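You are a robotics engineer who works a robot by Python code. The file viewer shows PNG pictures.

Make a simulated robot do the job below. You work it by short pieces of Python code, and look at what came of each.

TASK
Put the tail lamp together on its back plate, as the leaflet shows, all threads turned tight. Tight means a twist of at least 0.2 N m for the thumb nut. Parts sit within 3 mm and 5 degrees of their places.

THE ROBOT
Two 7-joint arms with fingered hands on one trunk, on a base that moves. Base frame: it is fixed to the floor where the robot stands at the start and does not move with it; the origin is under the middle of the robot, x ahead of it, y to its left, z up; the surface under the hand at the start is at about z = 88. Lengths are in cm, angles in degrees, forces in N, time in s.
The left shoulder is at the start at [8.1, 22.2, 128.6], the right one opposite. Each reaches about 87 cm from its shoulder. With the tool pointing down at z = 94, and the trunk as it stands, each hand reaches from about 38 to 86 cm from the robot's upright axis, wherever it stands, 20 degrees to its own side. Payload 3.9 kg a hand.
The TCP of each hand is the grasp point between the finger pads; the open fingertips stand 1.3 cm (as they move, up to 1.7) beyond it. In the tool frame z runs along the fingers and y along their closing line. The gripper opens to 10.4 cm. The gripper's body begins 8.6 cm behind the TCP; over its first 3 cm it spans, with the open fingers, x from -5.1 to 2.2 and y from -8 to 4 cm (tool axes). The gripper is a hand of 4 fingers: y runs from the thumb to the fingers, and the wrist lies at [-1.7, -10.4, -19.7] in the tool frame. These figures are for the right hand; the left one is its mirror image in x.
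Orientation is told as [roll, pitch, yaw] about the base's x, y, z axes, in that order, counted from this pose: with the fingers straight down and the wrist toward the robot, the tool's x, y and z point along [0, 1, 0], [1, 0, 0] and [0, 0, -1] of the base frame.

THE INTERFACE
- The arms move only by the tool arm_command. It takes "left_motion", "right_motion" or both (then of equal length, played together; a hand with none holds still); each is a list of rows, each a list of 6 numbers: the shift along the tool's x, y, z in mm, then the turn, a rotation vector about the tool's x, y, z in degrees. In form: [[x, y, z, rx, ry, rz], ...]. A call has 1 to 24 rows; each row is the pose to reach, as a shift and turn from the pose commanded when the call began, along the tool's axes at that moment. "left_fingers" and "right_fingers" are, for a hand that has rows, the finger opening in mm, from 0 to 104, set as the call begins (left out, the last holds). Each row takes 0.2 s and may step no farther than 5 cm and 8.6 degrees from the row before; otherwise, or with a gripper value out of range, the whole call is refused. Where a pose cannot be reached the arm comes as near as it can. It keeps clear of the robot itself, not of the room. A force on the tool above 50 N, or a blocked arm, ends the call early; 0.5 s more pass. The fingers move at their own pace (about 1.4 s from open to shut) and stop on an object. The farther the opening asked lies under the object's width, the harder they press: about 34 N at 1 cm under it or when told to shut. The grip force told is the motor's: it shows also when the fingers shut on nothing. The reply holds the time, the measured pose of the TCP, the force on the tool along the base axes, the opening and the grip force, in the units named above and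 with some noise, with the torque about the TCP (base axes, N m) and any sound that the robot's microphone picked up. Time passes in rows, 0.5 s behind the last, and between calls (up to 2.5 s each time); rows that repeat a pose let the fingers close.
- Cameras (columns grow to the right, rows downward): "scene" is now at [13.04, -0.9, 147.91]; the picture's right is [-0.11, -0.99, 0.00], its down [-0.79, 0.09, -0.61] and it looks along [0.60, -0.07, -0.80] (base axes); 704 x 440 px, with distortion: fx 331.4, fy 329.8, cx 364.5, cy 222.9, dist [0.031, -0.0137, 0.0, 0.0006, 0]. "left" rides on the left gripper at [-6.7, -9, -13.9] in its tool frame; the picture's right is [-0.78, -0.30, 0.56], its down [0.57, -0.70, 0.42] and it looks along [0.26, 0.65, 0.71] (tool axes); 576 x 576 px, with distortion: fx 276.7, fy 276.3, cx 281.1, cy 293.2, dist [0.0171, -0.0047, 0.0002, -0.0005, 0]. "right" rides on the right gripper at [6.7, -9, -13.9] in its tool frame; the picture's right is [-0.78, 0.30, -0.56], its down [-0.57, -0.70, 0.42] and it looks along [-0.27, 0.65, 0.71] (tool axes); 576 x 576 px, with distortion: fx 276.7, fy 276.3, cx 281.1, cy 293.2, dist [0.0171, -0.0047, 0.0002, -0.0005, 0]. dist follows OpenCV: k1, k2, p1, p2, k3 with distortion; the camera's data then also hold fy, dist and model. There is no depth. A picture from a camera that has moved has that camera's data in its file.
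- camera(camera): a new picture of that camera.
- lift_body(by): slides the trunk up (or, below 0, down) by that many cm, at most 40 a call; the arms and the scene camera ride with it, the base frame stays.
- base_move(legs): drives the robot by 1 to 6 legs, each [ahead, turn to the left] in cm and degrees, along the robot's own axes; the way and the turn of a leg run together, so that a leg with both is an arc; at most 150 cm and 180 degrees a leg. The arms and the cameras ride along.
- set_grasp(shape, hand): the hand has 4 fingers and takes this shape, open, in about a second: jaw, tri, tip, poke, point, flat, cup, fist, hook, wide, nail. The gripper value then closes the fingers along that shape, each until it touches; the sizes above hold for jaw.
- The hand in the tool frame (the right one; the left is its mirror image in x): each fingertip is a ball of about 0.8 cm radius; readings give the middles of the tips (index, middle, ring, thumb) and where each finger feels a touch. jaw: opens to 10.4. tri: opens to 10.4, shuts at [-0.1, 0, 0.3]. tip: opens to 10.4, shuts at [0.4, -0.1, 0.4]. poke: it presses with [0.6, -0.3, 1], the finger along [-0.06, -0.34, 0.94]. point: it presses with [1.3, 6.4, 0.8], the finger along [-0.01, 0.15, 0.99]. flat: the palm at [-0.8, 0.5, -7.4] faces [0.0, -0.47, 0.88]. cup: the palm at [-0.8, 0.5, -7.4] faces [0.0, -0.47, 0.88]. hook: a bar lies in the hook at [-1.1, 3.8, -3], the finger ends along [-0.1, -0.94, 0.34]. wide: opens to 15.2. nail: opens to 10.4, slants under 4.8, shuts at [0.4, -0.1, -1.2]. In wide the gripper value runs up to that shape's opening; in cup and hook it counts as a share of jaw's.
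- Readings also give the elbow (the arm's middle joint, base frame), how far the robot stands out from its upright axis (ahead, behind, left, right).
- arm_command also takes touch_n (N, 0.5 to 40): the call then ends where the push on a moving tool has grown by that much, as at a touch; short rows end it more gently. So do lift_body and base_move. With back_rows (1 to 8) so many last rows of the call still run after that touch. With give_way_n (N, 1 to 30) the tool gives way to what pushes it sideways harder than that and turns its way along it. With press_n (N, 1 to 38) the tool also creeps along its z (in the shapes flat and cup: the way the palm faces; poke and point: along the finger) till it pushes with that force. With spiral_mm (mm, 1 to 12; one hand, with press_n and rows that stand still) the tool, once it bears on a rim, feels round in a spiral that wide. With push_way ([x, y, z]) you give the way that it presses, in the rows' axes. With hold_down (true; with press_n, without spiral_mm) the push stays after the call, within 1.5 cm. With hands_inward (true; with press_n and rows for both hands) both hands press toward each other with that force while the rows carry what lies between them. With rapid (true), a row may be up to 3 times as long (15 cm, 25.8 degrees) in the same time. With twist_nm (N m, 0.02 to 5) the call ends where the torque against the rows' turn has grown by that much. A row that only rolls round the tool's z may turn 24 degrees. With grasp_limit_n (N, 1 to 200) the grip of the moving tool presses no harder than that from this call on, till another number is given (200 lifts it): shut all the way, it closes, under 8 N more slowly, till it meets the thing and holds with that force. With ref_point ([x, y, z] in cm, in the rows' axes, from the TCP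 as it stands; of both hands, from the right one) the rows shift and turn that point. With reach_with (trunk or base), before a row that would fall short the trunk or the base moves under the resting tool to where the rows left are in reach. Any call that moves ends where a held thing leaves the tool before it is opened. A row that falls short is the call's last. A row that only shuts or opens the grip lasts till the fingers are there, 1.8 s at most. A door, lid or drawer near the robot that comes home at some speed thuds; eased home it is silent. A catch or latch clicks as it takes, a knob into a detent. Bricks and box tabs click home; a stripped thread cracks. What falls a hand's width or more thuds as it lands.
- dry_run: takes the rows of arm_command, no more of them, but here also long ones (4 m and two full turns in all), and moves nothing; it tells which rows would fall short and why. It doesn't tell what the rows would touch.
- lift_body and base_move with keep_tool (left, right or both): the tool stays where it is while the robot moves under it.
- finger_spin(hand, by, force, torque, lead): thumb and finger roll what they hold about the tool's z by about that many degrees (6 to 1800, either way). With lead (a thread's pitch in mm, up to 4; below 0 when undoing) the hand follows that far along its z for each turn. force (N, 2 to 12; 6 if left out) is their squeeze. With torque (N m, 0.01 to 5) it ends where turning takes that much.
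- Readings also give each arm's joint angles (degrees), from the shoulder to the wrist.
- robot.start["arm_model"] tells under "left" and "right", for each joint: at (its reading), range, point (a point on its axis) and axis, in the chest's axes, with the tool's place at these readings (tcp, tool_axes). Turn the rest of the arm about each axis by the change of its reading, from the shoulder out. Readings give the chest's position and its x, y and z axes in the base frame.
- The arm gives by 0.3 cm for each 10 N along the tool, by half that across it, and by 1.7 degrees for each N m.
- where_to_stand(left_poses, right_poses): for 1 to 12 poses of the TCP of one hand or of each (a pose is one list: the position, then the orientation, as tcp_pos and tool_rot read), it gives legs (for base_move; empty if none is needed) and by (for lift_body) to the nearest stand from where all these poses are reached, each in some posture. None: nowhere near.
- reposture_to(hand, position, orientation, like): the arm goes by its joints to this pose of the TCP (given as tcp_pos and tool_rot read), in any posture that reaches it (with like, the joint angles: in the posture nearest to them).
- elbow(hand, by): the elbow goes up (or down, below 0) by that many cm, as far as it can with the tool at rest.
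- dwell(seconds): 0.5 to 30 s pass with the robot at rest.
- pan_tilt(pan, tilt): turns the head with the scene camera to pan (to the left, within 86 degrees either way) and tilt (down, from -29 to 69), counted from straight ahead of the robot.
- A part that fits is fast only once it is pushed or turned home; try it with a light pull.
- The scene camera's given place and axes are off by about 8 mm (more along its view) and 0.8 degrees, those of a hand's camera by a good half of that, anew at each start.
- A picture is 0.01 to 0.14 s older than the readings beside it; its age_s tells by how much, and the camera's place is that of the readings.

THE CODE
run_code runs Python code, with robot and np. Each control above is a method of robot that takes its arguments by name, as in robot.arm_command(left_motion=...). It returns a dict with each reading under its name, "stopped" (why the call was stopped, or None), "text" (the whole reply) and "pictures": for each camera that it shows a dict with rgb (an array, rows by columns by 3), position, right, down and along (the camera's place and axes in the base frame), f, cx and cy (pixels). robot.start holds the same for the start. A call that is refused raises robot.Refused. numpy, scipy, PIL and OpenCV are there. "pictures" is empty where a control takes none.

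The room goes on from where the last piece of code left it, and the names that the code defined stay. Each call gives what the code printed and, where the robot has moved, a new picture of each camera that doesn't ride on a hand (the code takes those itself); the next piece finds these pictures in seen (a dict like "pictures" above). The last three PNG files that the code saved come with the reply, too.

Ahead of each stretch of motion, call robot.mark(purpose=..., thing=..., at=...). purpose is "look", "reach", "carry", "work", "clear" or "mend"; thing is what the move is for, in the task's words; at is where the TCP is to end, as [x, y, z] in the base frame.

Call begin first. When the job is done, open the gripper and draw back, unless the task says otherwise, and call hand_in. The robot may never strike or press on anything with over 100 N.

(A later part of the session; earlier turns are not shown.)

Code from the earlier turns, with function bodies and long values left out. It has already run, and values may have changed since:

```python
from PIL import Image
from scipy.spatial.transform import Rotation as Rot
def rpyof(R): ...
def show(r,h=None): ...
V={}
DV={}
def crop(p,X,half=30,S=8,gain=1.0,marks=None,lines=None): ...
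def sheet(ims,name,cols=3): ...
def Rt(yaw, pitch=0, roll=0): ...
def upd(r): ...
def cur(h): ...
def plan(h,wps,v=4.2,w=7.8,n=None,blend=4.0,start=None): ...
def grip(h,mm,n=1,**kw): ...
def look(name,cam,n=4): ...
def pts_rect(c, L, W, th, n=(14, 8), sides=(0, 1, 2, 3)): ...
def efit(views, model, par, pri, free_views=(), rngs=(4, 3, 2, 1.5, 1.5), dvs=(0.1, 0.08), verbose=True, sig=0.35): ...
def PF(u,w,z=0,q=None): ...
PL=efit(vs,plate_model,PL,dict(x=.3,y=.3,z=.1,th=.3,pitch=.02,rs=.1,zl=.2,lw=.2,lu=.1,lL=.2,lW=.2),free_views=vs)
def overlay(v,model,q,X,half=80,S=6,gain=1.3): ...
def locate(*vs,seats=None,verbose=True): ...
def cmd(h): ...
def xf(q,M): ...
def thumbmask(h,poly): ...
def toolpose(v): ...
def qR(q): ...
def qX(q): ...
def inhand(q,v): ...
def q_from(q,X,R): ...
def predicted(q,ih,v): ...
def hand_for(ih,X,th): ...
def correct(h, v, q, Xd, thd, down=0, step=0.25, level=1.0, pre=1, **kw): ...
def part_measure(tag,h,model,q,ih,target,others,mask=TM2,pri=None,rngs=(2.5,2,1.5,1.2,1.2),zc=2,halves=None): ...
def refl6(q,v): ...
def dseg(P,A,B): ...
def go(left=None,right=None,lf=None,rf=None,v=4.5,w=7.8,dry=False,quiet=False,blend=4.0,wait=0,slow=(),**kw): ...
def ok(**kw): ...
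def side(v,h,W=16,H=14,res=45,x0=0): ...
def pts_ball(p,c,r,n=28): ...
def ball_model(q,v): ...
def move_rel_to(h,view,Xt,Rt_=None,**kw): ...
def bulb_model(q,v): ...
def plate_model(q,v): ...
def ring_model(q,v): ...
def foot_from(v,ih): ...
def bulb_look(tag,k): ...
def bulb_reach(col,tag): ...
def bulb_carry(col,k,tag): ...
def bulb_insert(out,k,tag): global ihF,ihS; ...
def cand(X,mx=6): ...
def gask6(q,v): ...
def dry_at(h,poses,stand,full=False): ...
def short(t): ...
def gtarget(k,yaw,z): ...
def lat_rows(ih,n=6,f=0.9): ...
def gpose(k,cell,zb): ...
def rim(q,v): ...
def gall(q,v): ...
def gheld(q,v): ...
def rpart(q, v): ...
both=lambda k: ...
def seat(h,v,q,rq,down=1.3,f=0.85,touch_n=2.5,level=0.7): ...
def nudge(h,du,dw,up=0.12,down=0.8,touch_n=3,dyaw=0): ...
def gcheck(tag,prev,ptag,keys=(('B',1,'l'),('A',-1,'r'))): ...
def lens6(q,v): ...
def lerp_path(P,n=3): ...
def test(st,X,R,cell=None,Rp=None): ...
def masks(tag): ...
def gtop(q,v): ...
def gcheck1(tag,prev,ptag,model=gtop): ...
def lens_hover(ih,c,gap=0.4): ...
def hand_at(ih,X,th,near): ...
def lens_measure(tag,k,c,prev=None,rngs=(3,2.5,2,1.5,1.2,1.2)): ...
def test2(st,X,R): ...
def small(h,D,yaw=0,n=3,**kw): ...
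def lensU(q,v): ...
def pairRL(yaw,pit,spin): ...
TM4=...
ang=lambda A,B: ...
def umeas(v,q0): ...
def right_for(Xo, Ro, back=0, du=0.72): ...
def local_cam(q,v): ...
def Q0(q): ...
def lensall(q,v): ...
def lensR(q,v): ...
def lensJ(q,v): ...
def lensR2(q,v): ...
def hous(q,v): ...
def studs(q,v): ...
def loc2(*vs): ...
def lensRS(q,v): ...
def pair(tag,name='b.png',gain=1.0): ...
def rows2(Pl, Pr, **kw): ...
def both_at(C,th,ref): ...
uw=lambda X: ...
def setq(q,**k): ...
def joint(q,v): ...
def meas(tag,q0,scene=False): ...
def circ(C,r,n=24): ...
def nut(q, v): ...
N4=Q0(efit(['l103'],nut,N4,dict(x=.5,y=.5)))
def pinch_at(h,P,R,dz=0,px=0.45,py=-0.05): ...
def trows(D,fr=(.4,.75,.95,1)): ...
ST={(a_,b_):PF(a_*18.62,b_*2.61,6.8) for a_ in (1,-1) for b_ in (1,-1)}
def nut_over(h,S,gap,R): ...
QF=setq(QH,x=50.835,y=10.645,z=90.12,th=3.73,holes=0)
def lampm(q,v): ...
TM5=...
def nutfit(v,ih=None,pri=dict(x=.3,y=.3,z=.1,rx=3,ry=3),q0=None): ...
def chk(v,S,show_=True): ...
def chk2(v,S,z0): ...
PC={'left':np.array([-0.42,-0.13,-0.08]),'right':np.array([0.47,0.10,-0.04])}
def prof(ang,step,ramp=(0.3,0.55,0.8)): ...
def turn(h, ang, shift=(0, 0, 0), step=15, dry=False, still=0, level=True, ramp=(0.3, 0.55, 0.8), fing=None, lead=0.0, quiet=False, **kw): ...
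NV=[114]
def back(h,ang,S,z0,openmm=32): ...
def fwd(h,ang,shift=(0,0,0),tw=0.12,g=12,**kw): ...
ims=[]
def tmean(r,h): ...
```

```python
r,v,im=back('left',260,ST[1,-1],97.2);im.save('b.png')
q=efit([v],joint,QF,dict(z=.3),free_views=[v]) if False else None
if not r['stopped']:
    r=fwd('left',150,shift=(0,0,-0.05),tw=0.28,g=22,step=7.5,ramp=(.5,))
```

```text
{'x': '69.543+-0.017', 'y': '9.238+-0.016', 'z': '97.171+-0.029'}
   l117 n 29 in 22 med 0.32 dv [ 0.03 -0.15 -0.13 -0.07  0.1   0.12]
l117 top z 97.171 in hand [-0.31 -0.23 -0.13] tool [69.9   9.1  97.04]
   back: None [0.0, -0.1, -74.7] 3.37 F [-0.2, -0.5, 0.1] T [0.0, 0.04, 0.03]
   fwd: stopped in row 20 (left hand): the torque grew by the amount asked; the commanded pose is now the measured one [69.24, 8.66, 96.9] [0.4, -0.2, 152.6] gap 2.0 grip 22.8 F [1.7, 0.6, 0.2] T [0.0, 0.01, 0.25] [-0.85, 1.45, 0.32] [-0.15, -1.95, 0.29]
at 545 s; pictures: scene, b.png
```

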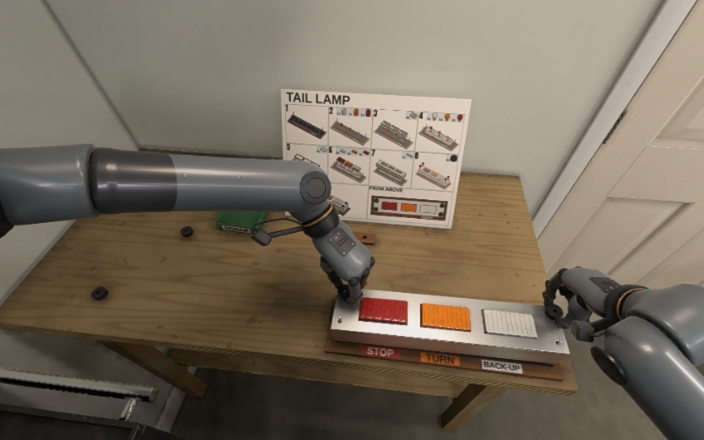

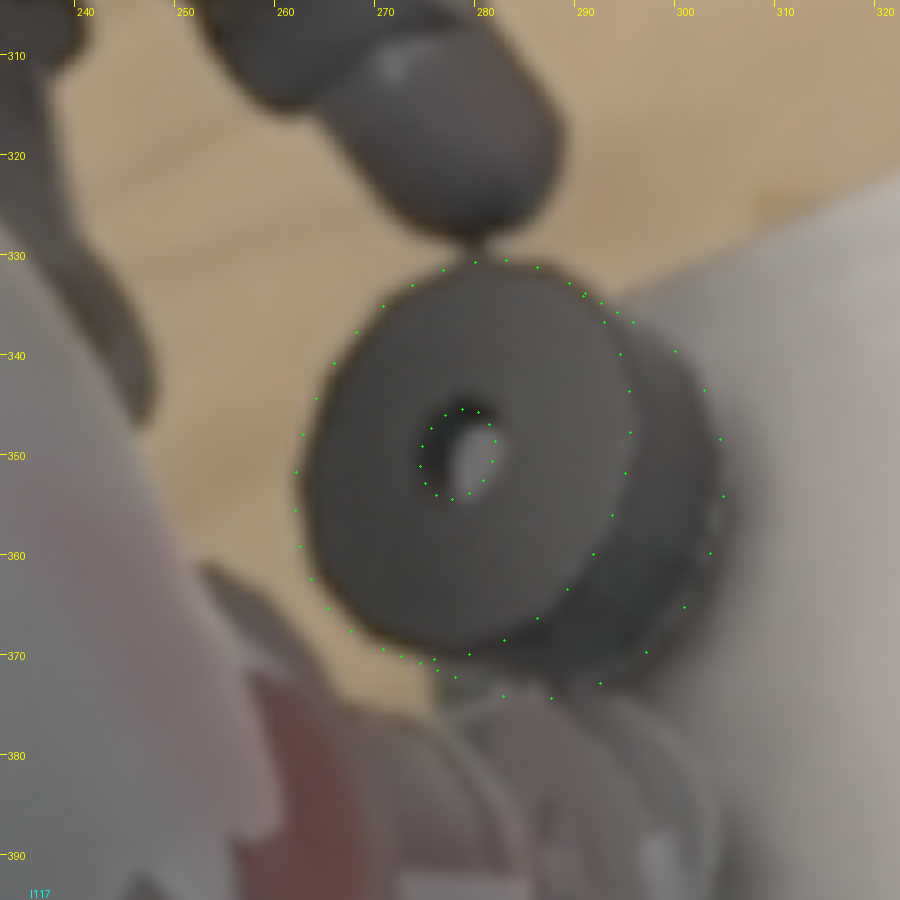

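```python
r=turn('left',75,step=4.5,ramp=(.6,),twist_nm=0.11,lead=0.1);print([l for l in r['text'].split('\n') if 'sound' in l or 'hear' in l])
look('l118','left');chk2('l118',ST[1,-1],97.1).save('b.png')
```

```text
{'clock': 546.0, 'stopped': 'stopped in row 4 (left hand): the torque grew by the amount asked; the commanded pose is now the measured one', 'robot x, y, heading': [58.3, 52.62, -85.6], 'chest position': [58.47, 52.62, 134.02]}
left pos [69.22  8.84 96.95] rot [  0.2  -0.1 146.1] F [ 3.3 -0.5  0.5] T [0.02 0.04 0.33] gap 1.94 grip 22.1 q [ 68.8  54.8 -84.  104.3 118.  -59.5 -80.5]
  > left_touch: [[-0.8, 1.22, 0.37], -, -, [-0.11, -1.42, 0.24]]
  > right_touch: [[0.7, 1.24, 0.37], -, -, [0.23, -1.39, 0.37]]
  > left joints allow a turn about the tool's z of: [140.0, -40.0]
  > stops so far: 1
  > stopped in row 4 (left hand): the torque grew by the amount asked; the commanded pose is now the measured one
   tips [-0.67, 1.55, 0.39] [-0.15, -1.95, 0.29] axis [69.56  9.12 97.03]
[]
{'x': '69.541+-0.020', 'y': '9.236+-0.017', 'z': '97.287+-0.033'}
   l118 n 27 in 15 med 0.56 dv [-0.04 -0.2   0.    0.04 -0.   -0.01]
l118 top z 97.287 in hand [-0.55 -0.14 -0.29] tool [69.12  8.86 97.  ]
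at 546 s; pictures: scene, b.png
```

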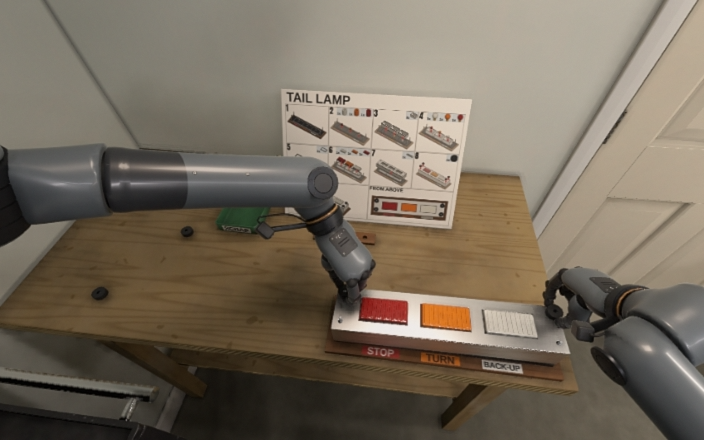

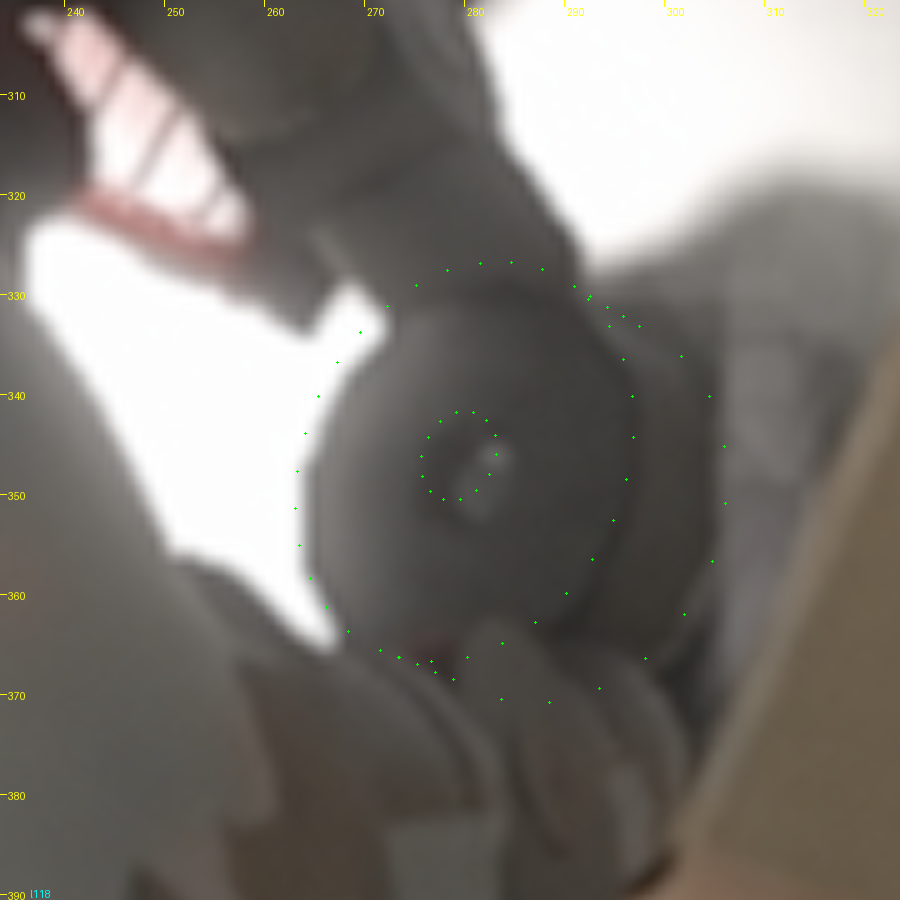

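```python
for a_ in (60,80,95): print(a_);turn('right',a_,dry=True)
for a_ in (-150,-180,-200): print(a_);turn('right',a_,dry=True)
c=[v for v in V if V[v]['cam']=='scene'];print([(v,np.round(V[v]['position'],0).tolist(),round(np.degrees(np.arctan2(V[v]['along'][1],V[v]['along'][0])))) for v in c])
look('r119','right');Image.fromarray((255*(np.clip(V['r119']['rgb'],0,255)/255)**(1/1.3)).astype(np.uint8)).resize((1000,1000)).save('a.png')
```

```text
60
7 every row is in reach
right fingertips at the last pose, as now bent (base frame): [[31.4, 5.5, 97.0], [31.7, 8.1, 103.1], [30.7, 9.8, 103.8], [33.7, 8.3, 97.1]]
80
9 every row is in reach
right fingertips at the last pose, as now bent (base frame): [[31.0, 5.9, 97.0], [32.2, 8.3, 103.1], [31.9, 10.2, 103.8], [34.2, 7.8, 97.1]]
95
10 every row is in reach
right fingertips at the last pose, as now bent (base frame): [[30.8, 6.3, 97.0], [32.6, 8.3, 103.1], [32.8, 10.2, 103.8], [34.4, 7.3, 97.1]]
-150
13 every row is in reach
right fingertips at the last pose, as now bent (base frame): [[32.7, 8.3, 97.0], [33.8, 5.8, 103.1], [35.4, 4.9, 103.8], [32.1, 4.7, 97.1]]
-180
15 every row is in reach
right fingertips at the last pose, as now bent (base frame): [[31.9, 8.2, 97.0], [34.0, 6.6, 103.1], [35.9, 6.6, 103.8], [33.2, 4.8, 97.1]]
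-200
17 every row is in reach
right fingertips at the last pose, as now bent (base frame): [[31.4, 8.0, 97.0], [33.9, 7.2, 103.1], [35.8, 7.8, 103.8], [33.8, 5.2, 97.1]]
[('ps', [15.0, -1.0, 146.0], -7), ('ps1', [10.0, 9.0, 147.0], 65), ('ps3', [11.0, 1.0, 150.0], -13), ('ps5', [60.0, 42.0, 153.0], -80), ('s1', [60.0, 42.0, 153.0], -80), ('s4', [60.0, 42.0, 153.0], -80), ('s7', [60.0, 42.0, 153.0], -80), ('s18', [60.0, 42.0, 153.0], -80), ('s19', [60.0, 42.0, 153.0], -80), ('s20', [60.0, 42.0, 153.0], -80), ('s21', [60.0, 42.0, 153.0], -80), ('s22', [60.0, 42.0, 153.0], -80), ('s23', [60.0, 42.0, 153.0], -80), ('s24', [60.0, 42.0, 153.0], -80), ('s25', [60.0, 42.0, 153.0], -80), ('s26', [60.0, 42.0, 153.0], -80), ('s27', [60.0, 42.0, 153.0], -79), ('s28', [60.0, 42.0, 153.0], -79), ('s29', [60.0, 42.0, 153.0], -80), ('s30', [61.0, 30.0, 153.0], -79), ('s33', [60.0, 37.0, 153.0], -79), ('s34', [60.0, 37.0, 153.0], -79), ('s35', [60.0, 37.0, 153.0], -79), ('s36', [60.0, 37.0, 153.0], -79), ('s37', [60.0, 37.0, 153.0], -79), ('s41', [60.0, 37.0, 153.0], -79), ('s42', [60.0, 37.0, 153.0], -79), ('s43', [60.0, 37.0, 153.0], -79), ('s44', [60.0, 37.0, 153.0], -79), ('s45', [60.0, 37.0, 153.0], -79), ('s46a', [60.0, 37.0, 153.0], -79), ('s46b', [60.0, 37.0, 153.0], -79), ('s47', [60.0, 37.0, 153.0], -79), ('s48', [60.0, 37.0, 153.0], -79), ('s49a', [60.0, 37.0, 153.0], -79), ('s49b', [60.0, 37.0, 153.0], -79), ('s49', [60.0, 37.0, 153.0], -79), ('s50', [60.0, 37.0, 153.0], -79), ('s52', [60.0, 37.0, 153.0], -79), ('s55', [60.0, 37.0, 153.0], -79), ('s56', [61.0, 30.0, 153.0], -79), ('s57', [61.0, 30.0, 153.0], -79), ('s59', [61.0, 30.0, 153.0], -79), ('s61', [61.0, 30.0, 153.0], -79), ('s65', [61.0, 30.0, 153.0], -79), ('s66', [61.0, 23.0, 153.0], -79), ('s70', [61.0, 31.0, 153.0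], -79), ('s71', [61.0, 23.0, 143.0], -79), ('s74', [61.0, 34.0, 153.0], -79), ('s75', [61.0, 24.0, 153.0], -79), ('s88', [60.0, 38.0, 153.0], -79), ('s89', [60.0, 38.0, 153.0], -79), ('s92', [60.0, 38.0, 153.0], -79), ('s93', [60.0, 38.0, 153.0], -79), ('s94', [60.0, 38.0, 153.0], -79), ('s95', [60.0, 38.0, 153.0], -79), ('s103', [60.0, 38.0, 153.0], -79)]
at 546 s; pictures: scene, a.png
```

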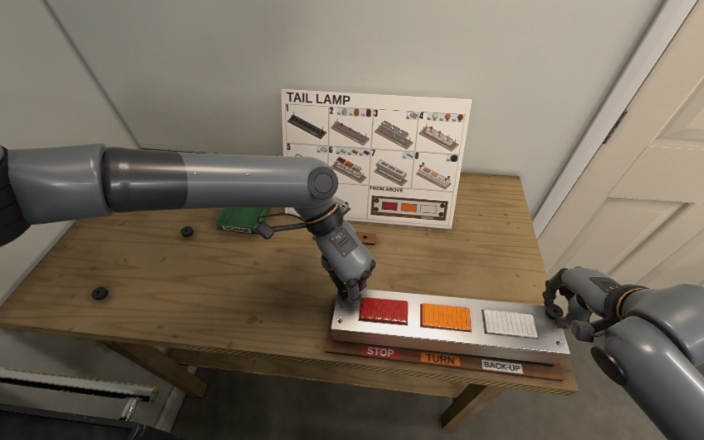

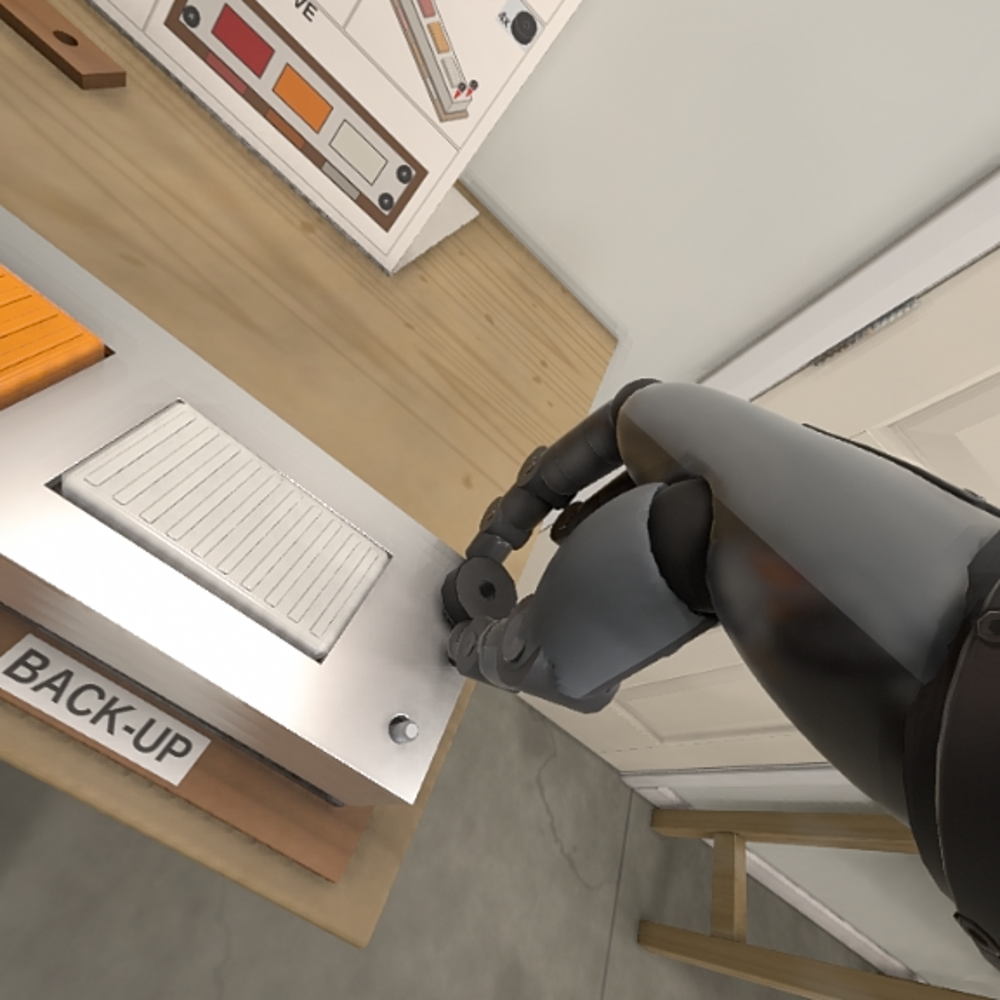

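```python
XL,RL=cmd('left')
RL2=Rt(-62);N2=Q0({**N4,'x':111.79,'y':-3.78,'z':89.55})
G2=pinch_at('left',[N2['x'],N2['y'],89.45],RL2,px=0.44,py=-0.2)
Lw=[(XL+[0,0,3.6],RL,1.5),(np.array([88,4,101.5]),Rt(-140),6),(G2+[-3,1,8],Rt(-72),5),(G2+[0,0,2.6],RL2)]
pl=plan('left',Lw,4,7.8,start=(XL,RL));print(np.array([np.r_[a[0],rpyof(a[1])[2]] for a in pl]).round(1))
if ok(left=Lw,v=4):
    robot.mark(purpose='clear',thing='thumb nut',at=(XL+[0,0,3.6]).round(1).tolist())
    r=grip('left',36)
    robot.mark(purpose='reach',thing='thumb nut',at=G2.round(1).tolist())
    r=go(left=Lw,v=4)
    look('l120','left');look('s120','scene')
    a=efit(['l120'],nut,N2,dict(x=.5,y=.5),rngs=(6,4,3,2,1.5));print(inhand(a,'l120')[0])
    sheet([overlay('l120',nut,a,qX(a),50,8,1.6),crop(V['s120'],ST[1,-1],40,10,1.2)],'b.png',2)
```

```text
[[  69.1    8.8   98.5  145.4]
 [  70.1    8.6  100.5  149.2]
 [  72.     8.1  100.7  156.7]
 [  73.9    7.6  100.8  164.1]
 [  75.8    7.1  100.9  171.6]
 [  77.6    6.6  101.   179.1]
 [  79.5    6.2  101.1 -173.4]
 [  81.4    5.7  101.2 -166. ]
 [  83.3    5.2  101.2 -158.5]
 [  85.3    4.7  101.3 -151. ]
 [  87.3    4.1  101.2 -143.5]
 [  89.4    3.5  101.  -136. ]
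 [  91.6    2.8  100.8 -128.6]
 [  93.9    2.1  100.4 -121.1]
 [  96.3    1.4   99.9 -113.6]
 [  98.6    0.6   99.5 -106.1]
 [ 100.9   -0.1   99.   -98.6]
 [ 103.3   -0.8   98.6  -91.2]
 [ 105.6   -1.6   98.1  -83.7]
 [ 107.9   -2.3   97.1  -76.2]
 [ 110.2   -3.1   95.2  -68.7]
 [ 111.7   -3.5   93.2  -64. ]
 [ 112.3   -3.8   92.   -62. ]]
23 rows: every row is in reach
left fingertips at the last pose, as now bent (base frame): [[112.3, -5.5, 91.7], [113.2, -3.0, 97.9], [114.7, -2.0, 98.5], [111.3, -2.1, 91.8]]
{'clock': 547.5, 'stopped': None, 'robot x, y, heading': [58.3, 52.62, -85.6], 'chest position': [58.41, 52.59, 134.02]}
left pos [69.07  8.73 96.96] rot [  0.4   0.1 145.5] F [-0.2 -0.5 -0.4] T [-0.02  0.01  0.01] gap 3.65 grip 0.1 q [ 68.8  54.6 -84.  104.1 118.  -59.8 -80.9]
  > left_mean force: [0.7, 0.14, 0.57]
  > right_mean force: [-0.19, -0.74, 0.81]
  > right_touch: [[0.63, 1.23, 0.38], -, -, [0.24, -1.44, 0.43]]
  > left joints allow a turn about the tool's z of: [140.0, -40.0]
  > stops so far: 1
tips [[-0.89, 2.47, 0.39], [1.05, -0.26, -4.72], [2.99, -0.68, -5.42], [-0.01, -2.67, 0.28]]
{'clock': 552.7, 'stopped': None, 'robot x, y, heading': [58.3, 52.62, -85.6], 'chest position': [58.31, 52.46, 134.26]}
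left pos [112.4   -3.79  92.06] rot [  0.    0.1 -62. ] F [-0.1 -0.4  0.1] T [-0.01  0.01 -0.02] gap 3.62 grip 0.0 q [ 44.6  77.1 -83.1  83.3  37.5 -28.9  81.4]
  > right_touch: [[0.66, 1.04, 0.42], -, -, [0.16, -1.52, 0.54]]
  > left joints allow a turn about the tool's z of: [20.0, -100.0]
  > stops so far: 1
23 rows; off by {'left': array([ 0.13, -0.04,  0.01])} elbows [107.84, 35.85, 130.53] [15.68, 49.19, 114.96]
{'x': '111.826+-0.010', 'y': '-3.864+-0.009'}
   l120 n 58 in 47 med 0.24 dv None
[-0.49 -0.19  2.54]
at 553 s; pictures: scene, b.png
```

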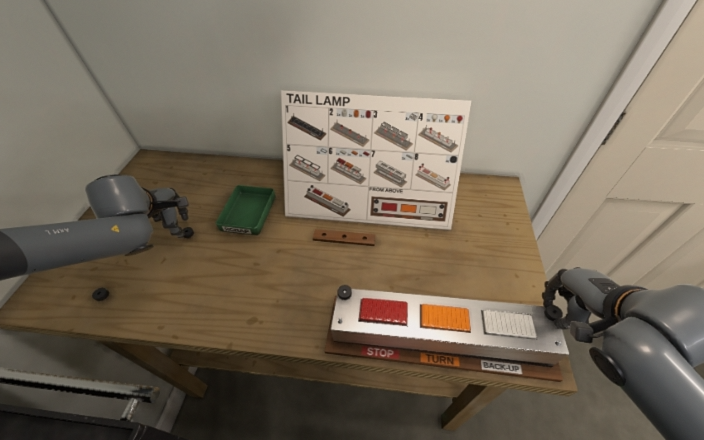

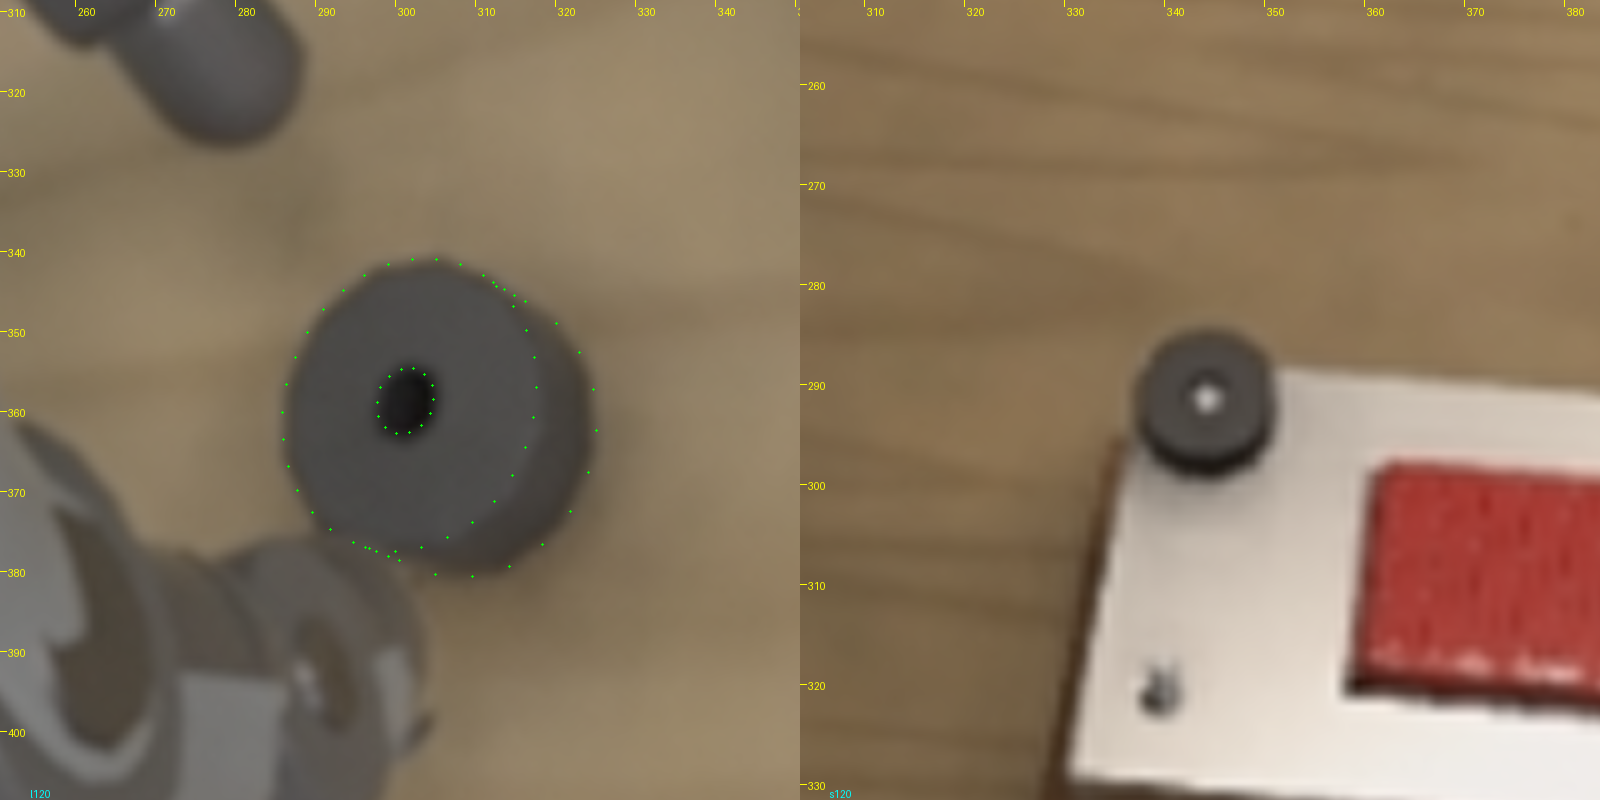

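```python
PC['right']=np.array([0.44,-0.03,-0.04]);NV=[121]
robot.mark(purpose='work',thing='thumb nut',at=(cur('right')[0]-[0,0,0.45]).round(1).tolist())
r=turn('right',80,lead=0.1,twist_nm=0.15)
if not r['stopped'] and turn('right',-260,dry=True):
    r,v,im=back('right',260,ST[-1,-1],97.55,openmm=33);show(r,'right');im.save('b.png')
    q=nutfit(v,q0=setq(N4,x=ST[-1,-1][0],y=ST[-1,-1][1],z=97.52),pri=dict(x=.3,y=.3,z=.03));print(inhand(q,v)[0],r['right_fingertips'])
```

```text
{'clock': 554.9, 'stopped': None, 'robot x, y, heading': [58.3, 52.62, -85.6], 'chest position': [58.51, 52.51, 134.02]}
right pos [32.29  7.23 97.48] rot [   0.    -0.1 -162. ] F [-1.3 -1.3  1.6] T [-0.02 -0.01 -0.02] gap 2.03 grip 8.1 q [  -4.2   13.9  -20.3  117.3  -27.1 -111.    87.3]
  > right_touch: [[0.72, 1.03, 0.36], -, -, [0.19, -1.37, 0.36]]
  > right joints allow a turn about the tool's z of: [20.0, -310.0]
  > stops so far: 1
   tips [0.76, 1.68, 0.41] [0.05, -1.93, 0.39] axis [32.45  6.82 97.52]
21 every row is in reach
right fingertips at the last pose, as now bent (base frame): [[31.8, 8.4, 97.0], [33.9, 6.9, 103.1], [35.8, 6.8, 103.8], [33.1, 5.0, 97.1]]
{'x': '32.367+-0.017', 'y': '6.836+-0.019', 'z': '97.218+-0.030'}
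   r121 n 35 in 15 med 0.66 dv [-0.28  0.16  0.05  0.02 -0.12 -0.09]
r121 top z 97.218 in hand [0.33 0.21 0.19] tool [32.73  6.68 97.41]
   back: None [0.1, 0.1, 98.3] 3.19 F [0.8, -0.1, 2.4] T [0.04, 0.02, -0.06]
{'clock': 560.5, 'stopped': None, 'robot x, y, heading': [58.3, 52.62, -85.6], 'chest position': [58.54, 52.51, 134.03]}
right pos [32.89  6.93 97.55] rot [ 0.1  0.1 98.3] F [ 0.8 -0.1  2.4] T [ 0.04  0.02 -0.06] gap 3.19 grip 0.1 q [  47.    64.8  -61.3  102.9   98.9 -105.4 -136. ]
  > right_touch: [[1.32, 2.49, 1.29], -, -, -]
  > right joints allow a turn about the tool's z of: [130.0, -50.0]
  > stops so far: 1
{'x': '32.178+-0.014', 'y': '6.715+-0.025', 'z': '97.514+-0.029'}
   r121 n 45 in 31 med 0.36 dv [-0.28  0.16  0.05  0.02 -0.12 -0.09]
[ 0.54  0.12 -0.1 ] [[0.94, 2.44, 0.61], [-1.11, -0.39, -4.61], [-3.02, -0.57, -5.41], [0.03, -2.54, 0.35]]
at 561 s; pictures: scene, b.png
```

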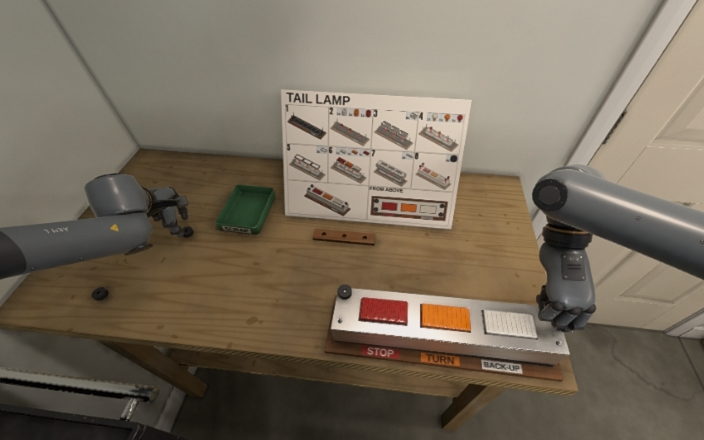

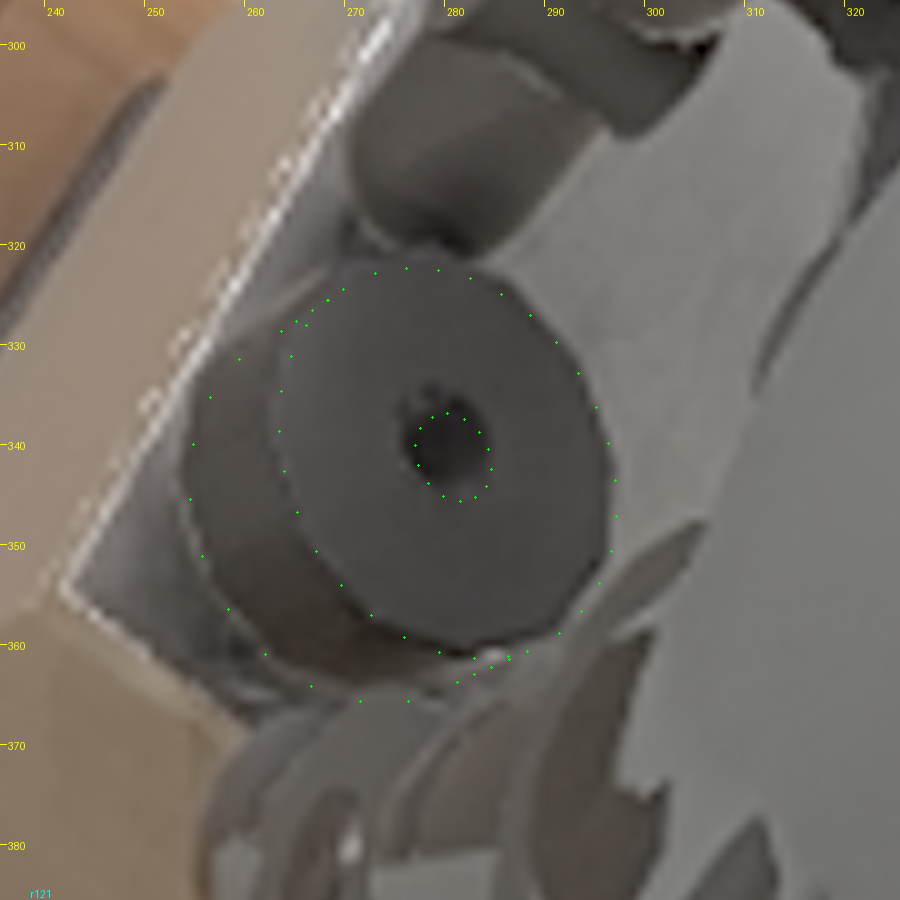

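```python
look('s122','scene',8);look('r122','right')
for v in ('s103','s120','s122'):
    locate(v,seats=[]);q=efit([v],lampm,QF,dict(z=.5,rx=3,ry=2),rngs=(5,4,3,2,1.5))
    print([ (qX(q)+qR(q)@[a*20,b*4.23,q['H']])[2].round(2) for a in (1,-1) for b in (-1,1)])
mk=np.vstack([m[0] for m in lampm(QF,'s122')])
sheet([crop(V[v],PF(-14,1,4),55,8,1.2,marks=mk) for v in ('s120','s122')],'a.png',2)
crop(V['r122'],[288,330],150,4,1.3,marks=mk).save('b.png')
```

```text
{}
   s103 n 97 in 73 med 0.21 dv [-0.06 -0.01  0.03  0.01 -0.02  0.08]
{'z': '90.216+-0.039', 'rx': '0.163+-0.236', 'ry': '-0.366+-0.152'}
   s103 n 203 in 171 med 0.20 dv [-0.06 -0.01  0.03  0.01 -0.02  0.08]
[np.float64(95.75), np.float64(95.77), np.float64(95.49), np.float64(95.51)]
{}
   s120 n 124 in 105 med 0.21 dv [-0.05  0.01  0.06  0.01 -0.    0.13]
{'z': '90.358+-0.036', 'rx': '0.471+-0.176', 'ry': '1.253+-0.112'}
   s120 n 266 in 244 med 0.17 dv [-0.05  0.01  0.06  0.01 -0.    0.13]
[np.float64(95.31), np.float64(95.39), np.float64(96.16), np.float64(96.24)]
{}
   s122 n 126 in 106 med 0.23 dv [-0.06 -0.    0.04  0.01 -0.    0.14]
{'z': '90.298+-0.041', 'rx': '0.323+-0.193', 'ry': '0.865+-0.121'}
   s122 n 265 in 234 med 0.17 dv [-0.06 -0.    0.04  0.01 -0.    0.14]
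[np.float64(95.39), np.float64(95.45), np.float64(95.98), np.float64(96.03)]
at 561 s; pictures: a.png, b.png
```

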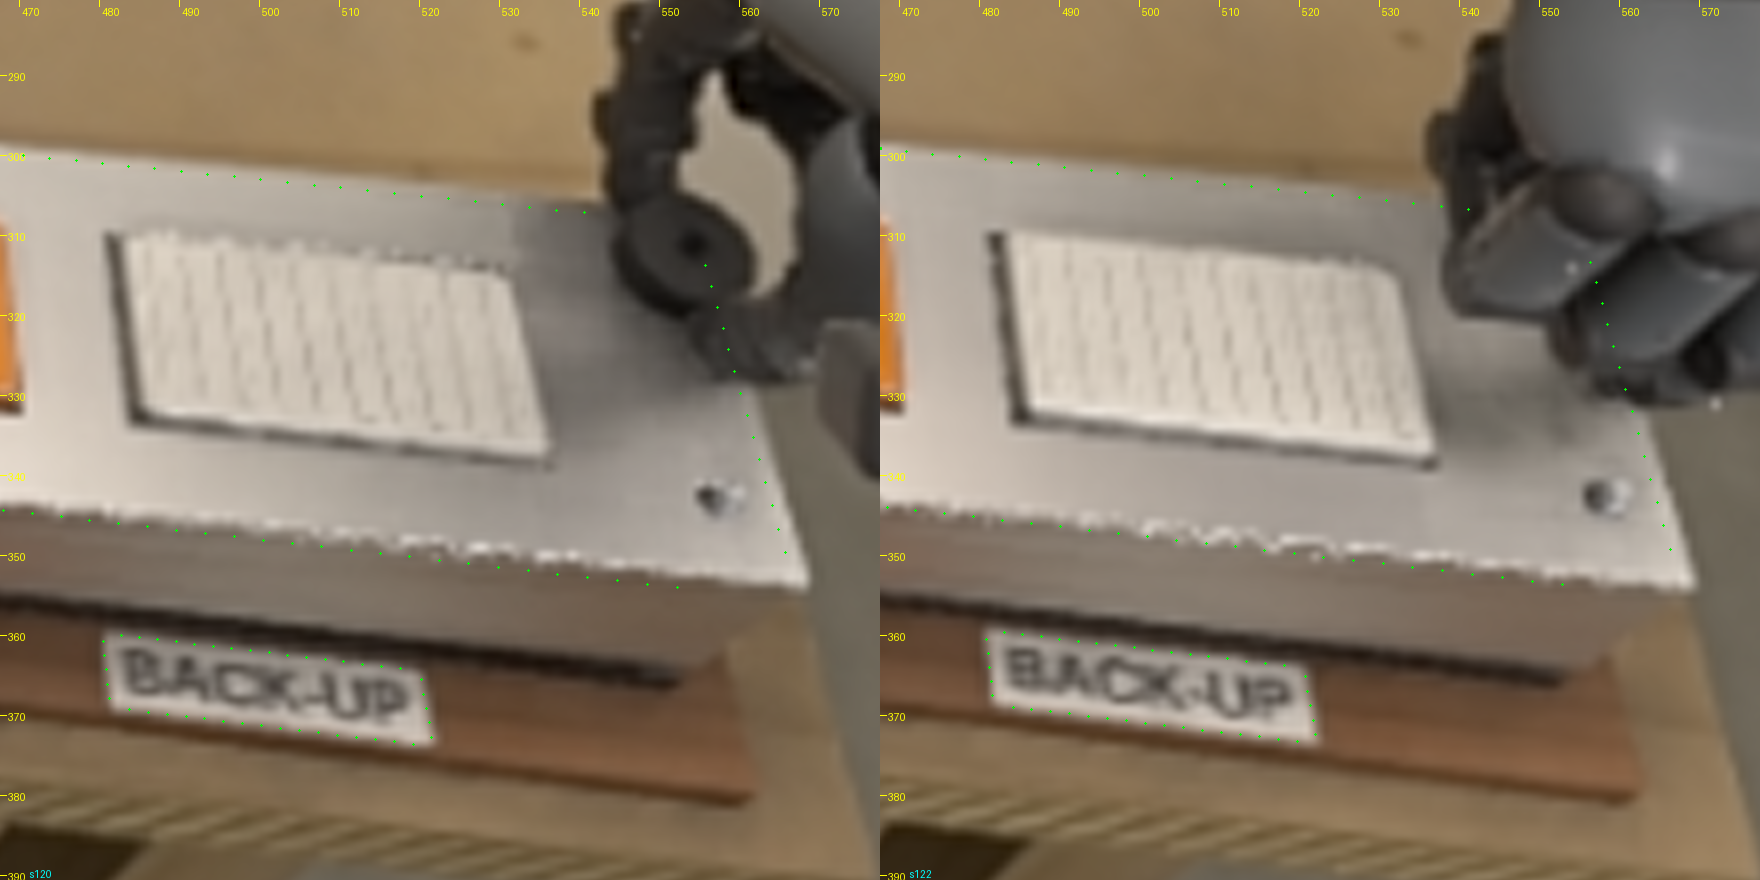

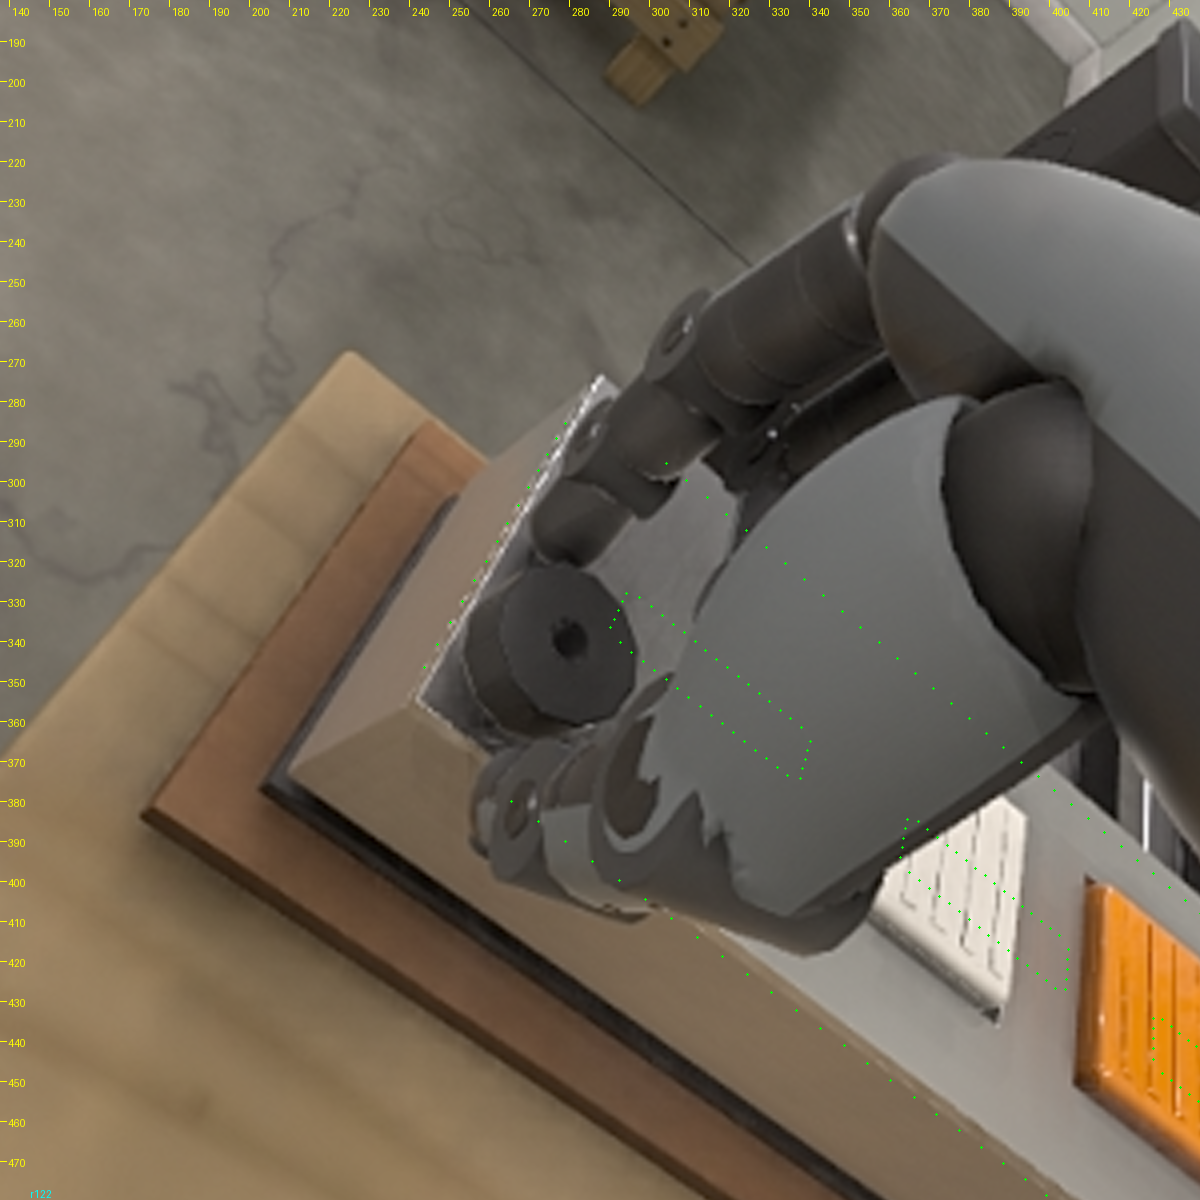

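```python
r=upd(robot.arm_command(right_motion=[[0,0,-0.5,0,0,0]],right_fingers=0,grasp_limit_n=13));show(r,'right')
r=upd(robot.arm_command(right_motion=[[0]*6]*5,press_n=6));show(r,'right');print(r['right_fingertips'])
def hz(tag):
    v='s'+tag;look(v,'scene',8);locate(v,seats=[],verbose=False);q=efit([v],lampm,QF,dict(z=.5,rx=3,ry=2),rngs=(5,4,3,2,1.5),verbose=False)
    z=[float((qX(q)+qR(q)@[a*20,b*4.23,q['H']])[2].round(2)) for a in (1,-1) for b in (-1,1)];print('housing corners (L far, L near, R far, R near)',z);return z
hz('123')
```

```text
{'clock': 561.8, 'stopped': None, 'robot x, y, heading': [58.3, 52.62, -85.6], 'chest position': [58.5, 52.5, 134.03]}
right pos [32.91  7.07 97.46] rot [ 0.1  0.  98.1] F [-1.  -0.2  2.8] T [ 0.01  0.03 -0.04] gap 1.76 grip 12.9 q [  46.8   64.9  -61.1  103.2   99.  -105.4 -135.8]
  > right_touch: [[0.74, 1.13, 0.6], -, -, [-0.05, -1.49, 0.29]]
  > right joints allow a turn about the tool's z of: [130.0, -50.0]
  > stops so far: 1
{'clock': 563.1, 'stopped': None, 'robot x, y, heading': [58.3, 52.62, -85.6], 'chest position': [58.54, 52.64, 134.06]}
right pos [32.74  7.04 97.34] rot [ 0.2 -0.1 98.1] F [-1.4  1.1  5.4] T [0.1 0.1 0. ] gap 1.77 grip 13.6 q [  46.8   64.6  -61.2  102.7   98.8 -105.4 -135.9]
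  > left_mean force: [-0.05, 0.01, -0.01]
  > right_mean force: [-0.37, 0.83, 4.1]
  > right_touch: [[0.73, 1.24, 0.69], -, -, [0.09, -1.41, 0.26]]
  > right joints allow a turn about the tool's z of: [130.0, -50.0]
  > stops so far: 1
[[0.86, 1.52, 0.39], [-1.07, -0.16, -5.68], [-3.01, -0.51, -6.42], [-0.22, -1.97, 0.32]]
housing corners (L far, L near, R far, R near) [95.33, 95.43, 96.06, 96.16]
at 563 s; pictures: scene
```

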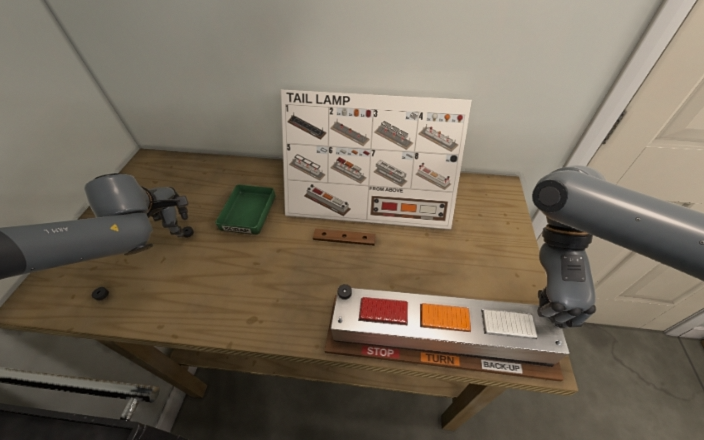

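```python
def lampj(q,v): return lampm(q,v)
for v in ('l102','l107','l109','l110','l112','l114','l115','l116','l117','r102','r107','r110','r119'):
    V[v]['seats']=[];V[v]['mask']=thumbmask(V[v]['cam'],TM5 if v[1:]!='102' else TM4);DV[v]=np.zeros(6)
    efit([v],plate_model,PL,{},free_views=[v],verbose=False)
    q=efit([v],lambda q,v:xf(q,[(*pts_rect([0,0,q['H']],q['L'],q['W'],0,(90,24)),0,8)]),QF,dict(x=.03,y=.03,z=.5,rx=.5,ry=2),rngs=(5,4,3,2,1.5),verbose=False)
    print(v,DV[v].round(2),'z',[float((qX(q)+qR(q)@[a,0,q['H']])[2].round(2)) for a in (18.6,11,0,-11,-18.6)],'ry %.2f rx %.2f'%(q['ry'],q['rx']))
ims=[crop(V[v],PF(14,3,3),110,4,1.5) for v in ('l112','l117')]+[crop(V[v],PF(-14,3,3),110,4,1.5) for v in ('r110','r119')]
sheet(ims,'a.png',2)
```

```text
l102 [ 0.01 -0.09 -0.04  0.02  0.01 -0.  ] z [95.59, 95.56, 95.5, 95.45, 95.41] ry -0.27 rx 0.04
l107 [-0.02  0.08 -0.15 -0.04  0.02  0.01] z [95.49, 95.43, 95.35, 95.27, 95.21] ry -0.41 rx 0.37
l109 [-0.1  -0.03 -0.06 -0.   -0.01  0.  ] z [95.53, 95.49, 95.42, 95.36, 95.31] ry -0.32 rx 0.36
l110 [-0.   -0.09 -0.02  0.01  0.   -0.01] z [95.57, 95.53, 95.46, 95.4, 95.36] ry -0.30 rx 0.35
l112 [-0.05  0.05 -0.1  -0.02 -0.    0.01] z [95.5, 95.43, 95.34, 95.24, 95.18] ry -0.47 rx 0.48
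l114 [-0.12  0.02  0.04 -0.01 -0.04  0.  ] z [95.55, 95.47, 95.36, 95.24, 95.16] ry -0.57 rx 0.45
code27:26: RuntimeWarning: invalid value encountered in cast
  if 'mask' in p: ok&=~p['mask'][np.clip(uv[:,1].astype(int),0,H_-1),np.clip(uv[:,0].astype(int),0,W_-1)]
l115 [-0.03 -0.03  0.02  0.   -0.01  0.  ] z [95.54, 95.47, 95.37, 95.27, 95.2] ry -0.48 rx 0.50
l116 [-0.09  0.01 -0.01 -0.   -0.01  0.02] z [95.45, 95.45, 95.46, 95.46, 95.46] ry 0.03 rx 0.21
l117 [ 0.07 -0.05 -0.1  -0.01  0.02 -0.02] z [95.32, 95.45, 95.65, 95.84, 95.97] ry 1.02 rx 0.11
r102 [-0.07 -0.06 -0.02  0.01 -0.01  0.02] z [95.59, 95.58, 95.56, 95.53, 95.52] ry -0.11 rx 0.05
r107 [ 0.05 -0.1  -0.03  0.02  0.01  0.01] z [95.64, 95.6, 95.54, 95.49, 95.45] ry -0.30 rx 0.05
r110 [ 0.02  0.08 -0.18 -0.03 -0.02 -0.01] z [95.66, 95.62, 95.56, 95.5, 95.46] ry -0.31 rx 0.13
r119 [-0.04 -0.05 -0.15 -0.   -0.02  0.02] z [95.31, 95.47, 95.7, 95.93, 96.09] ry 1.26 rx 0.97
at 563 s; pictures: a.png
```

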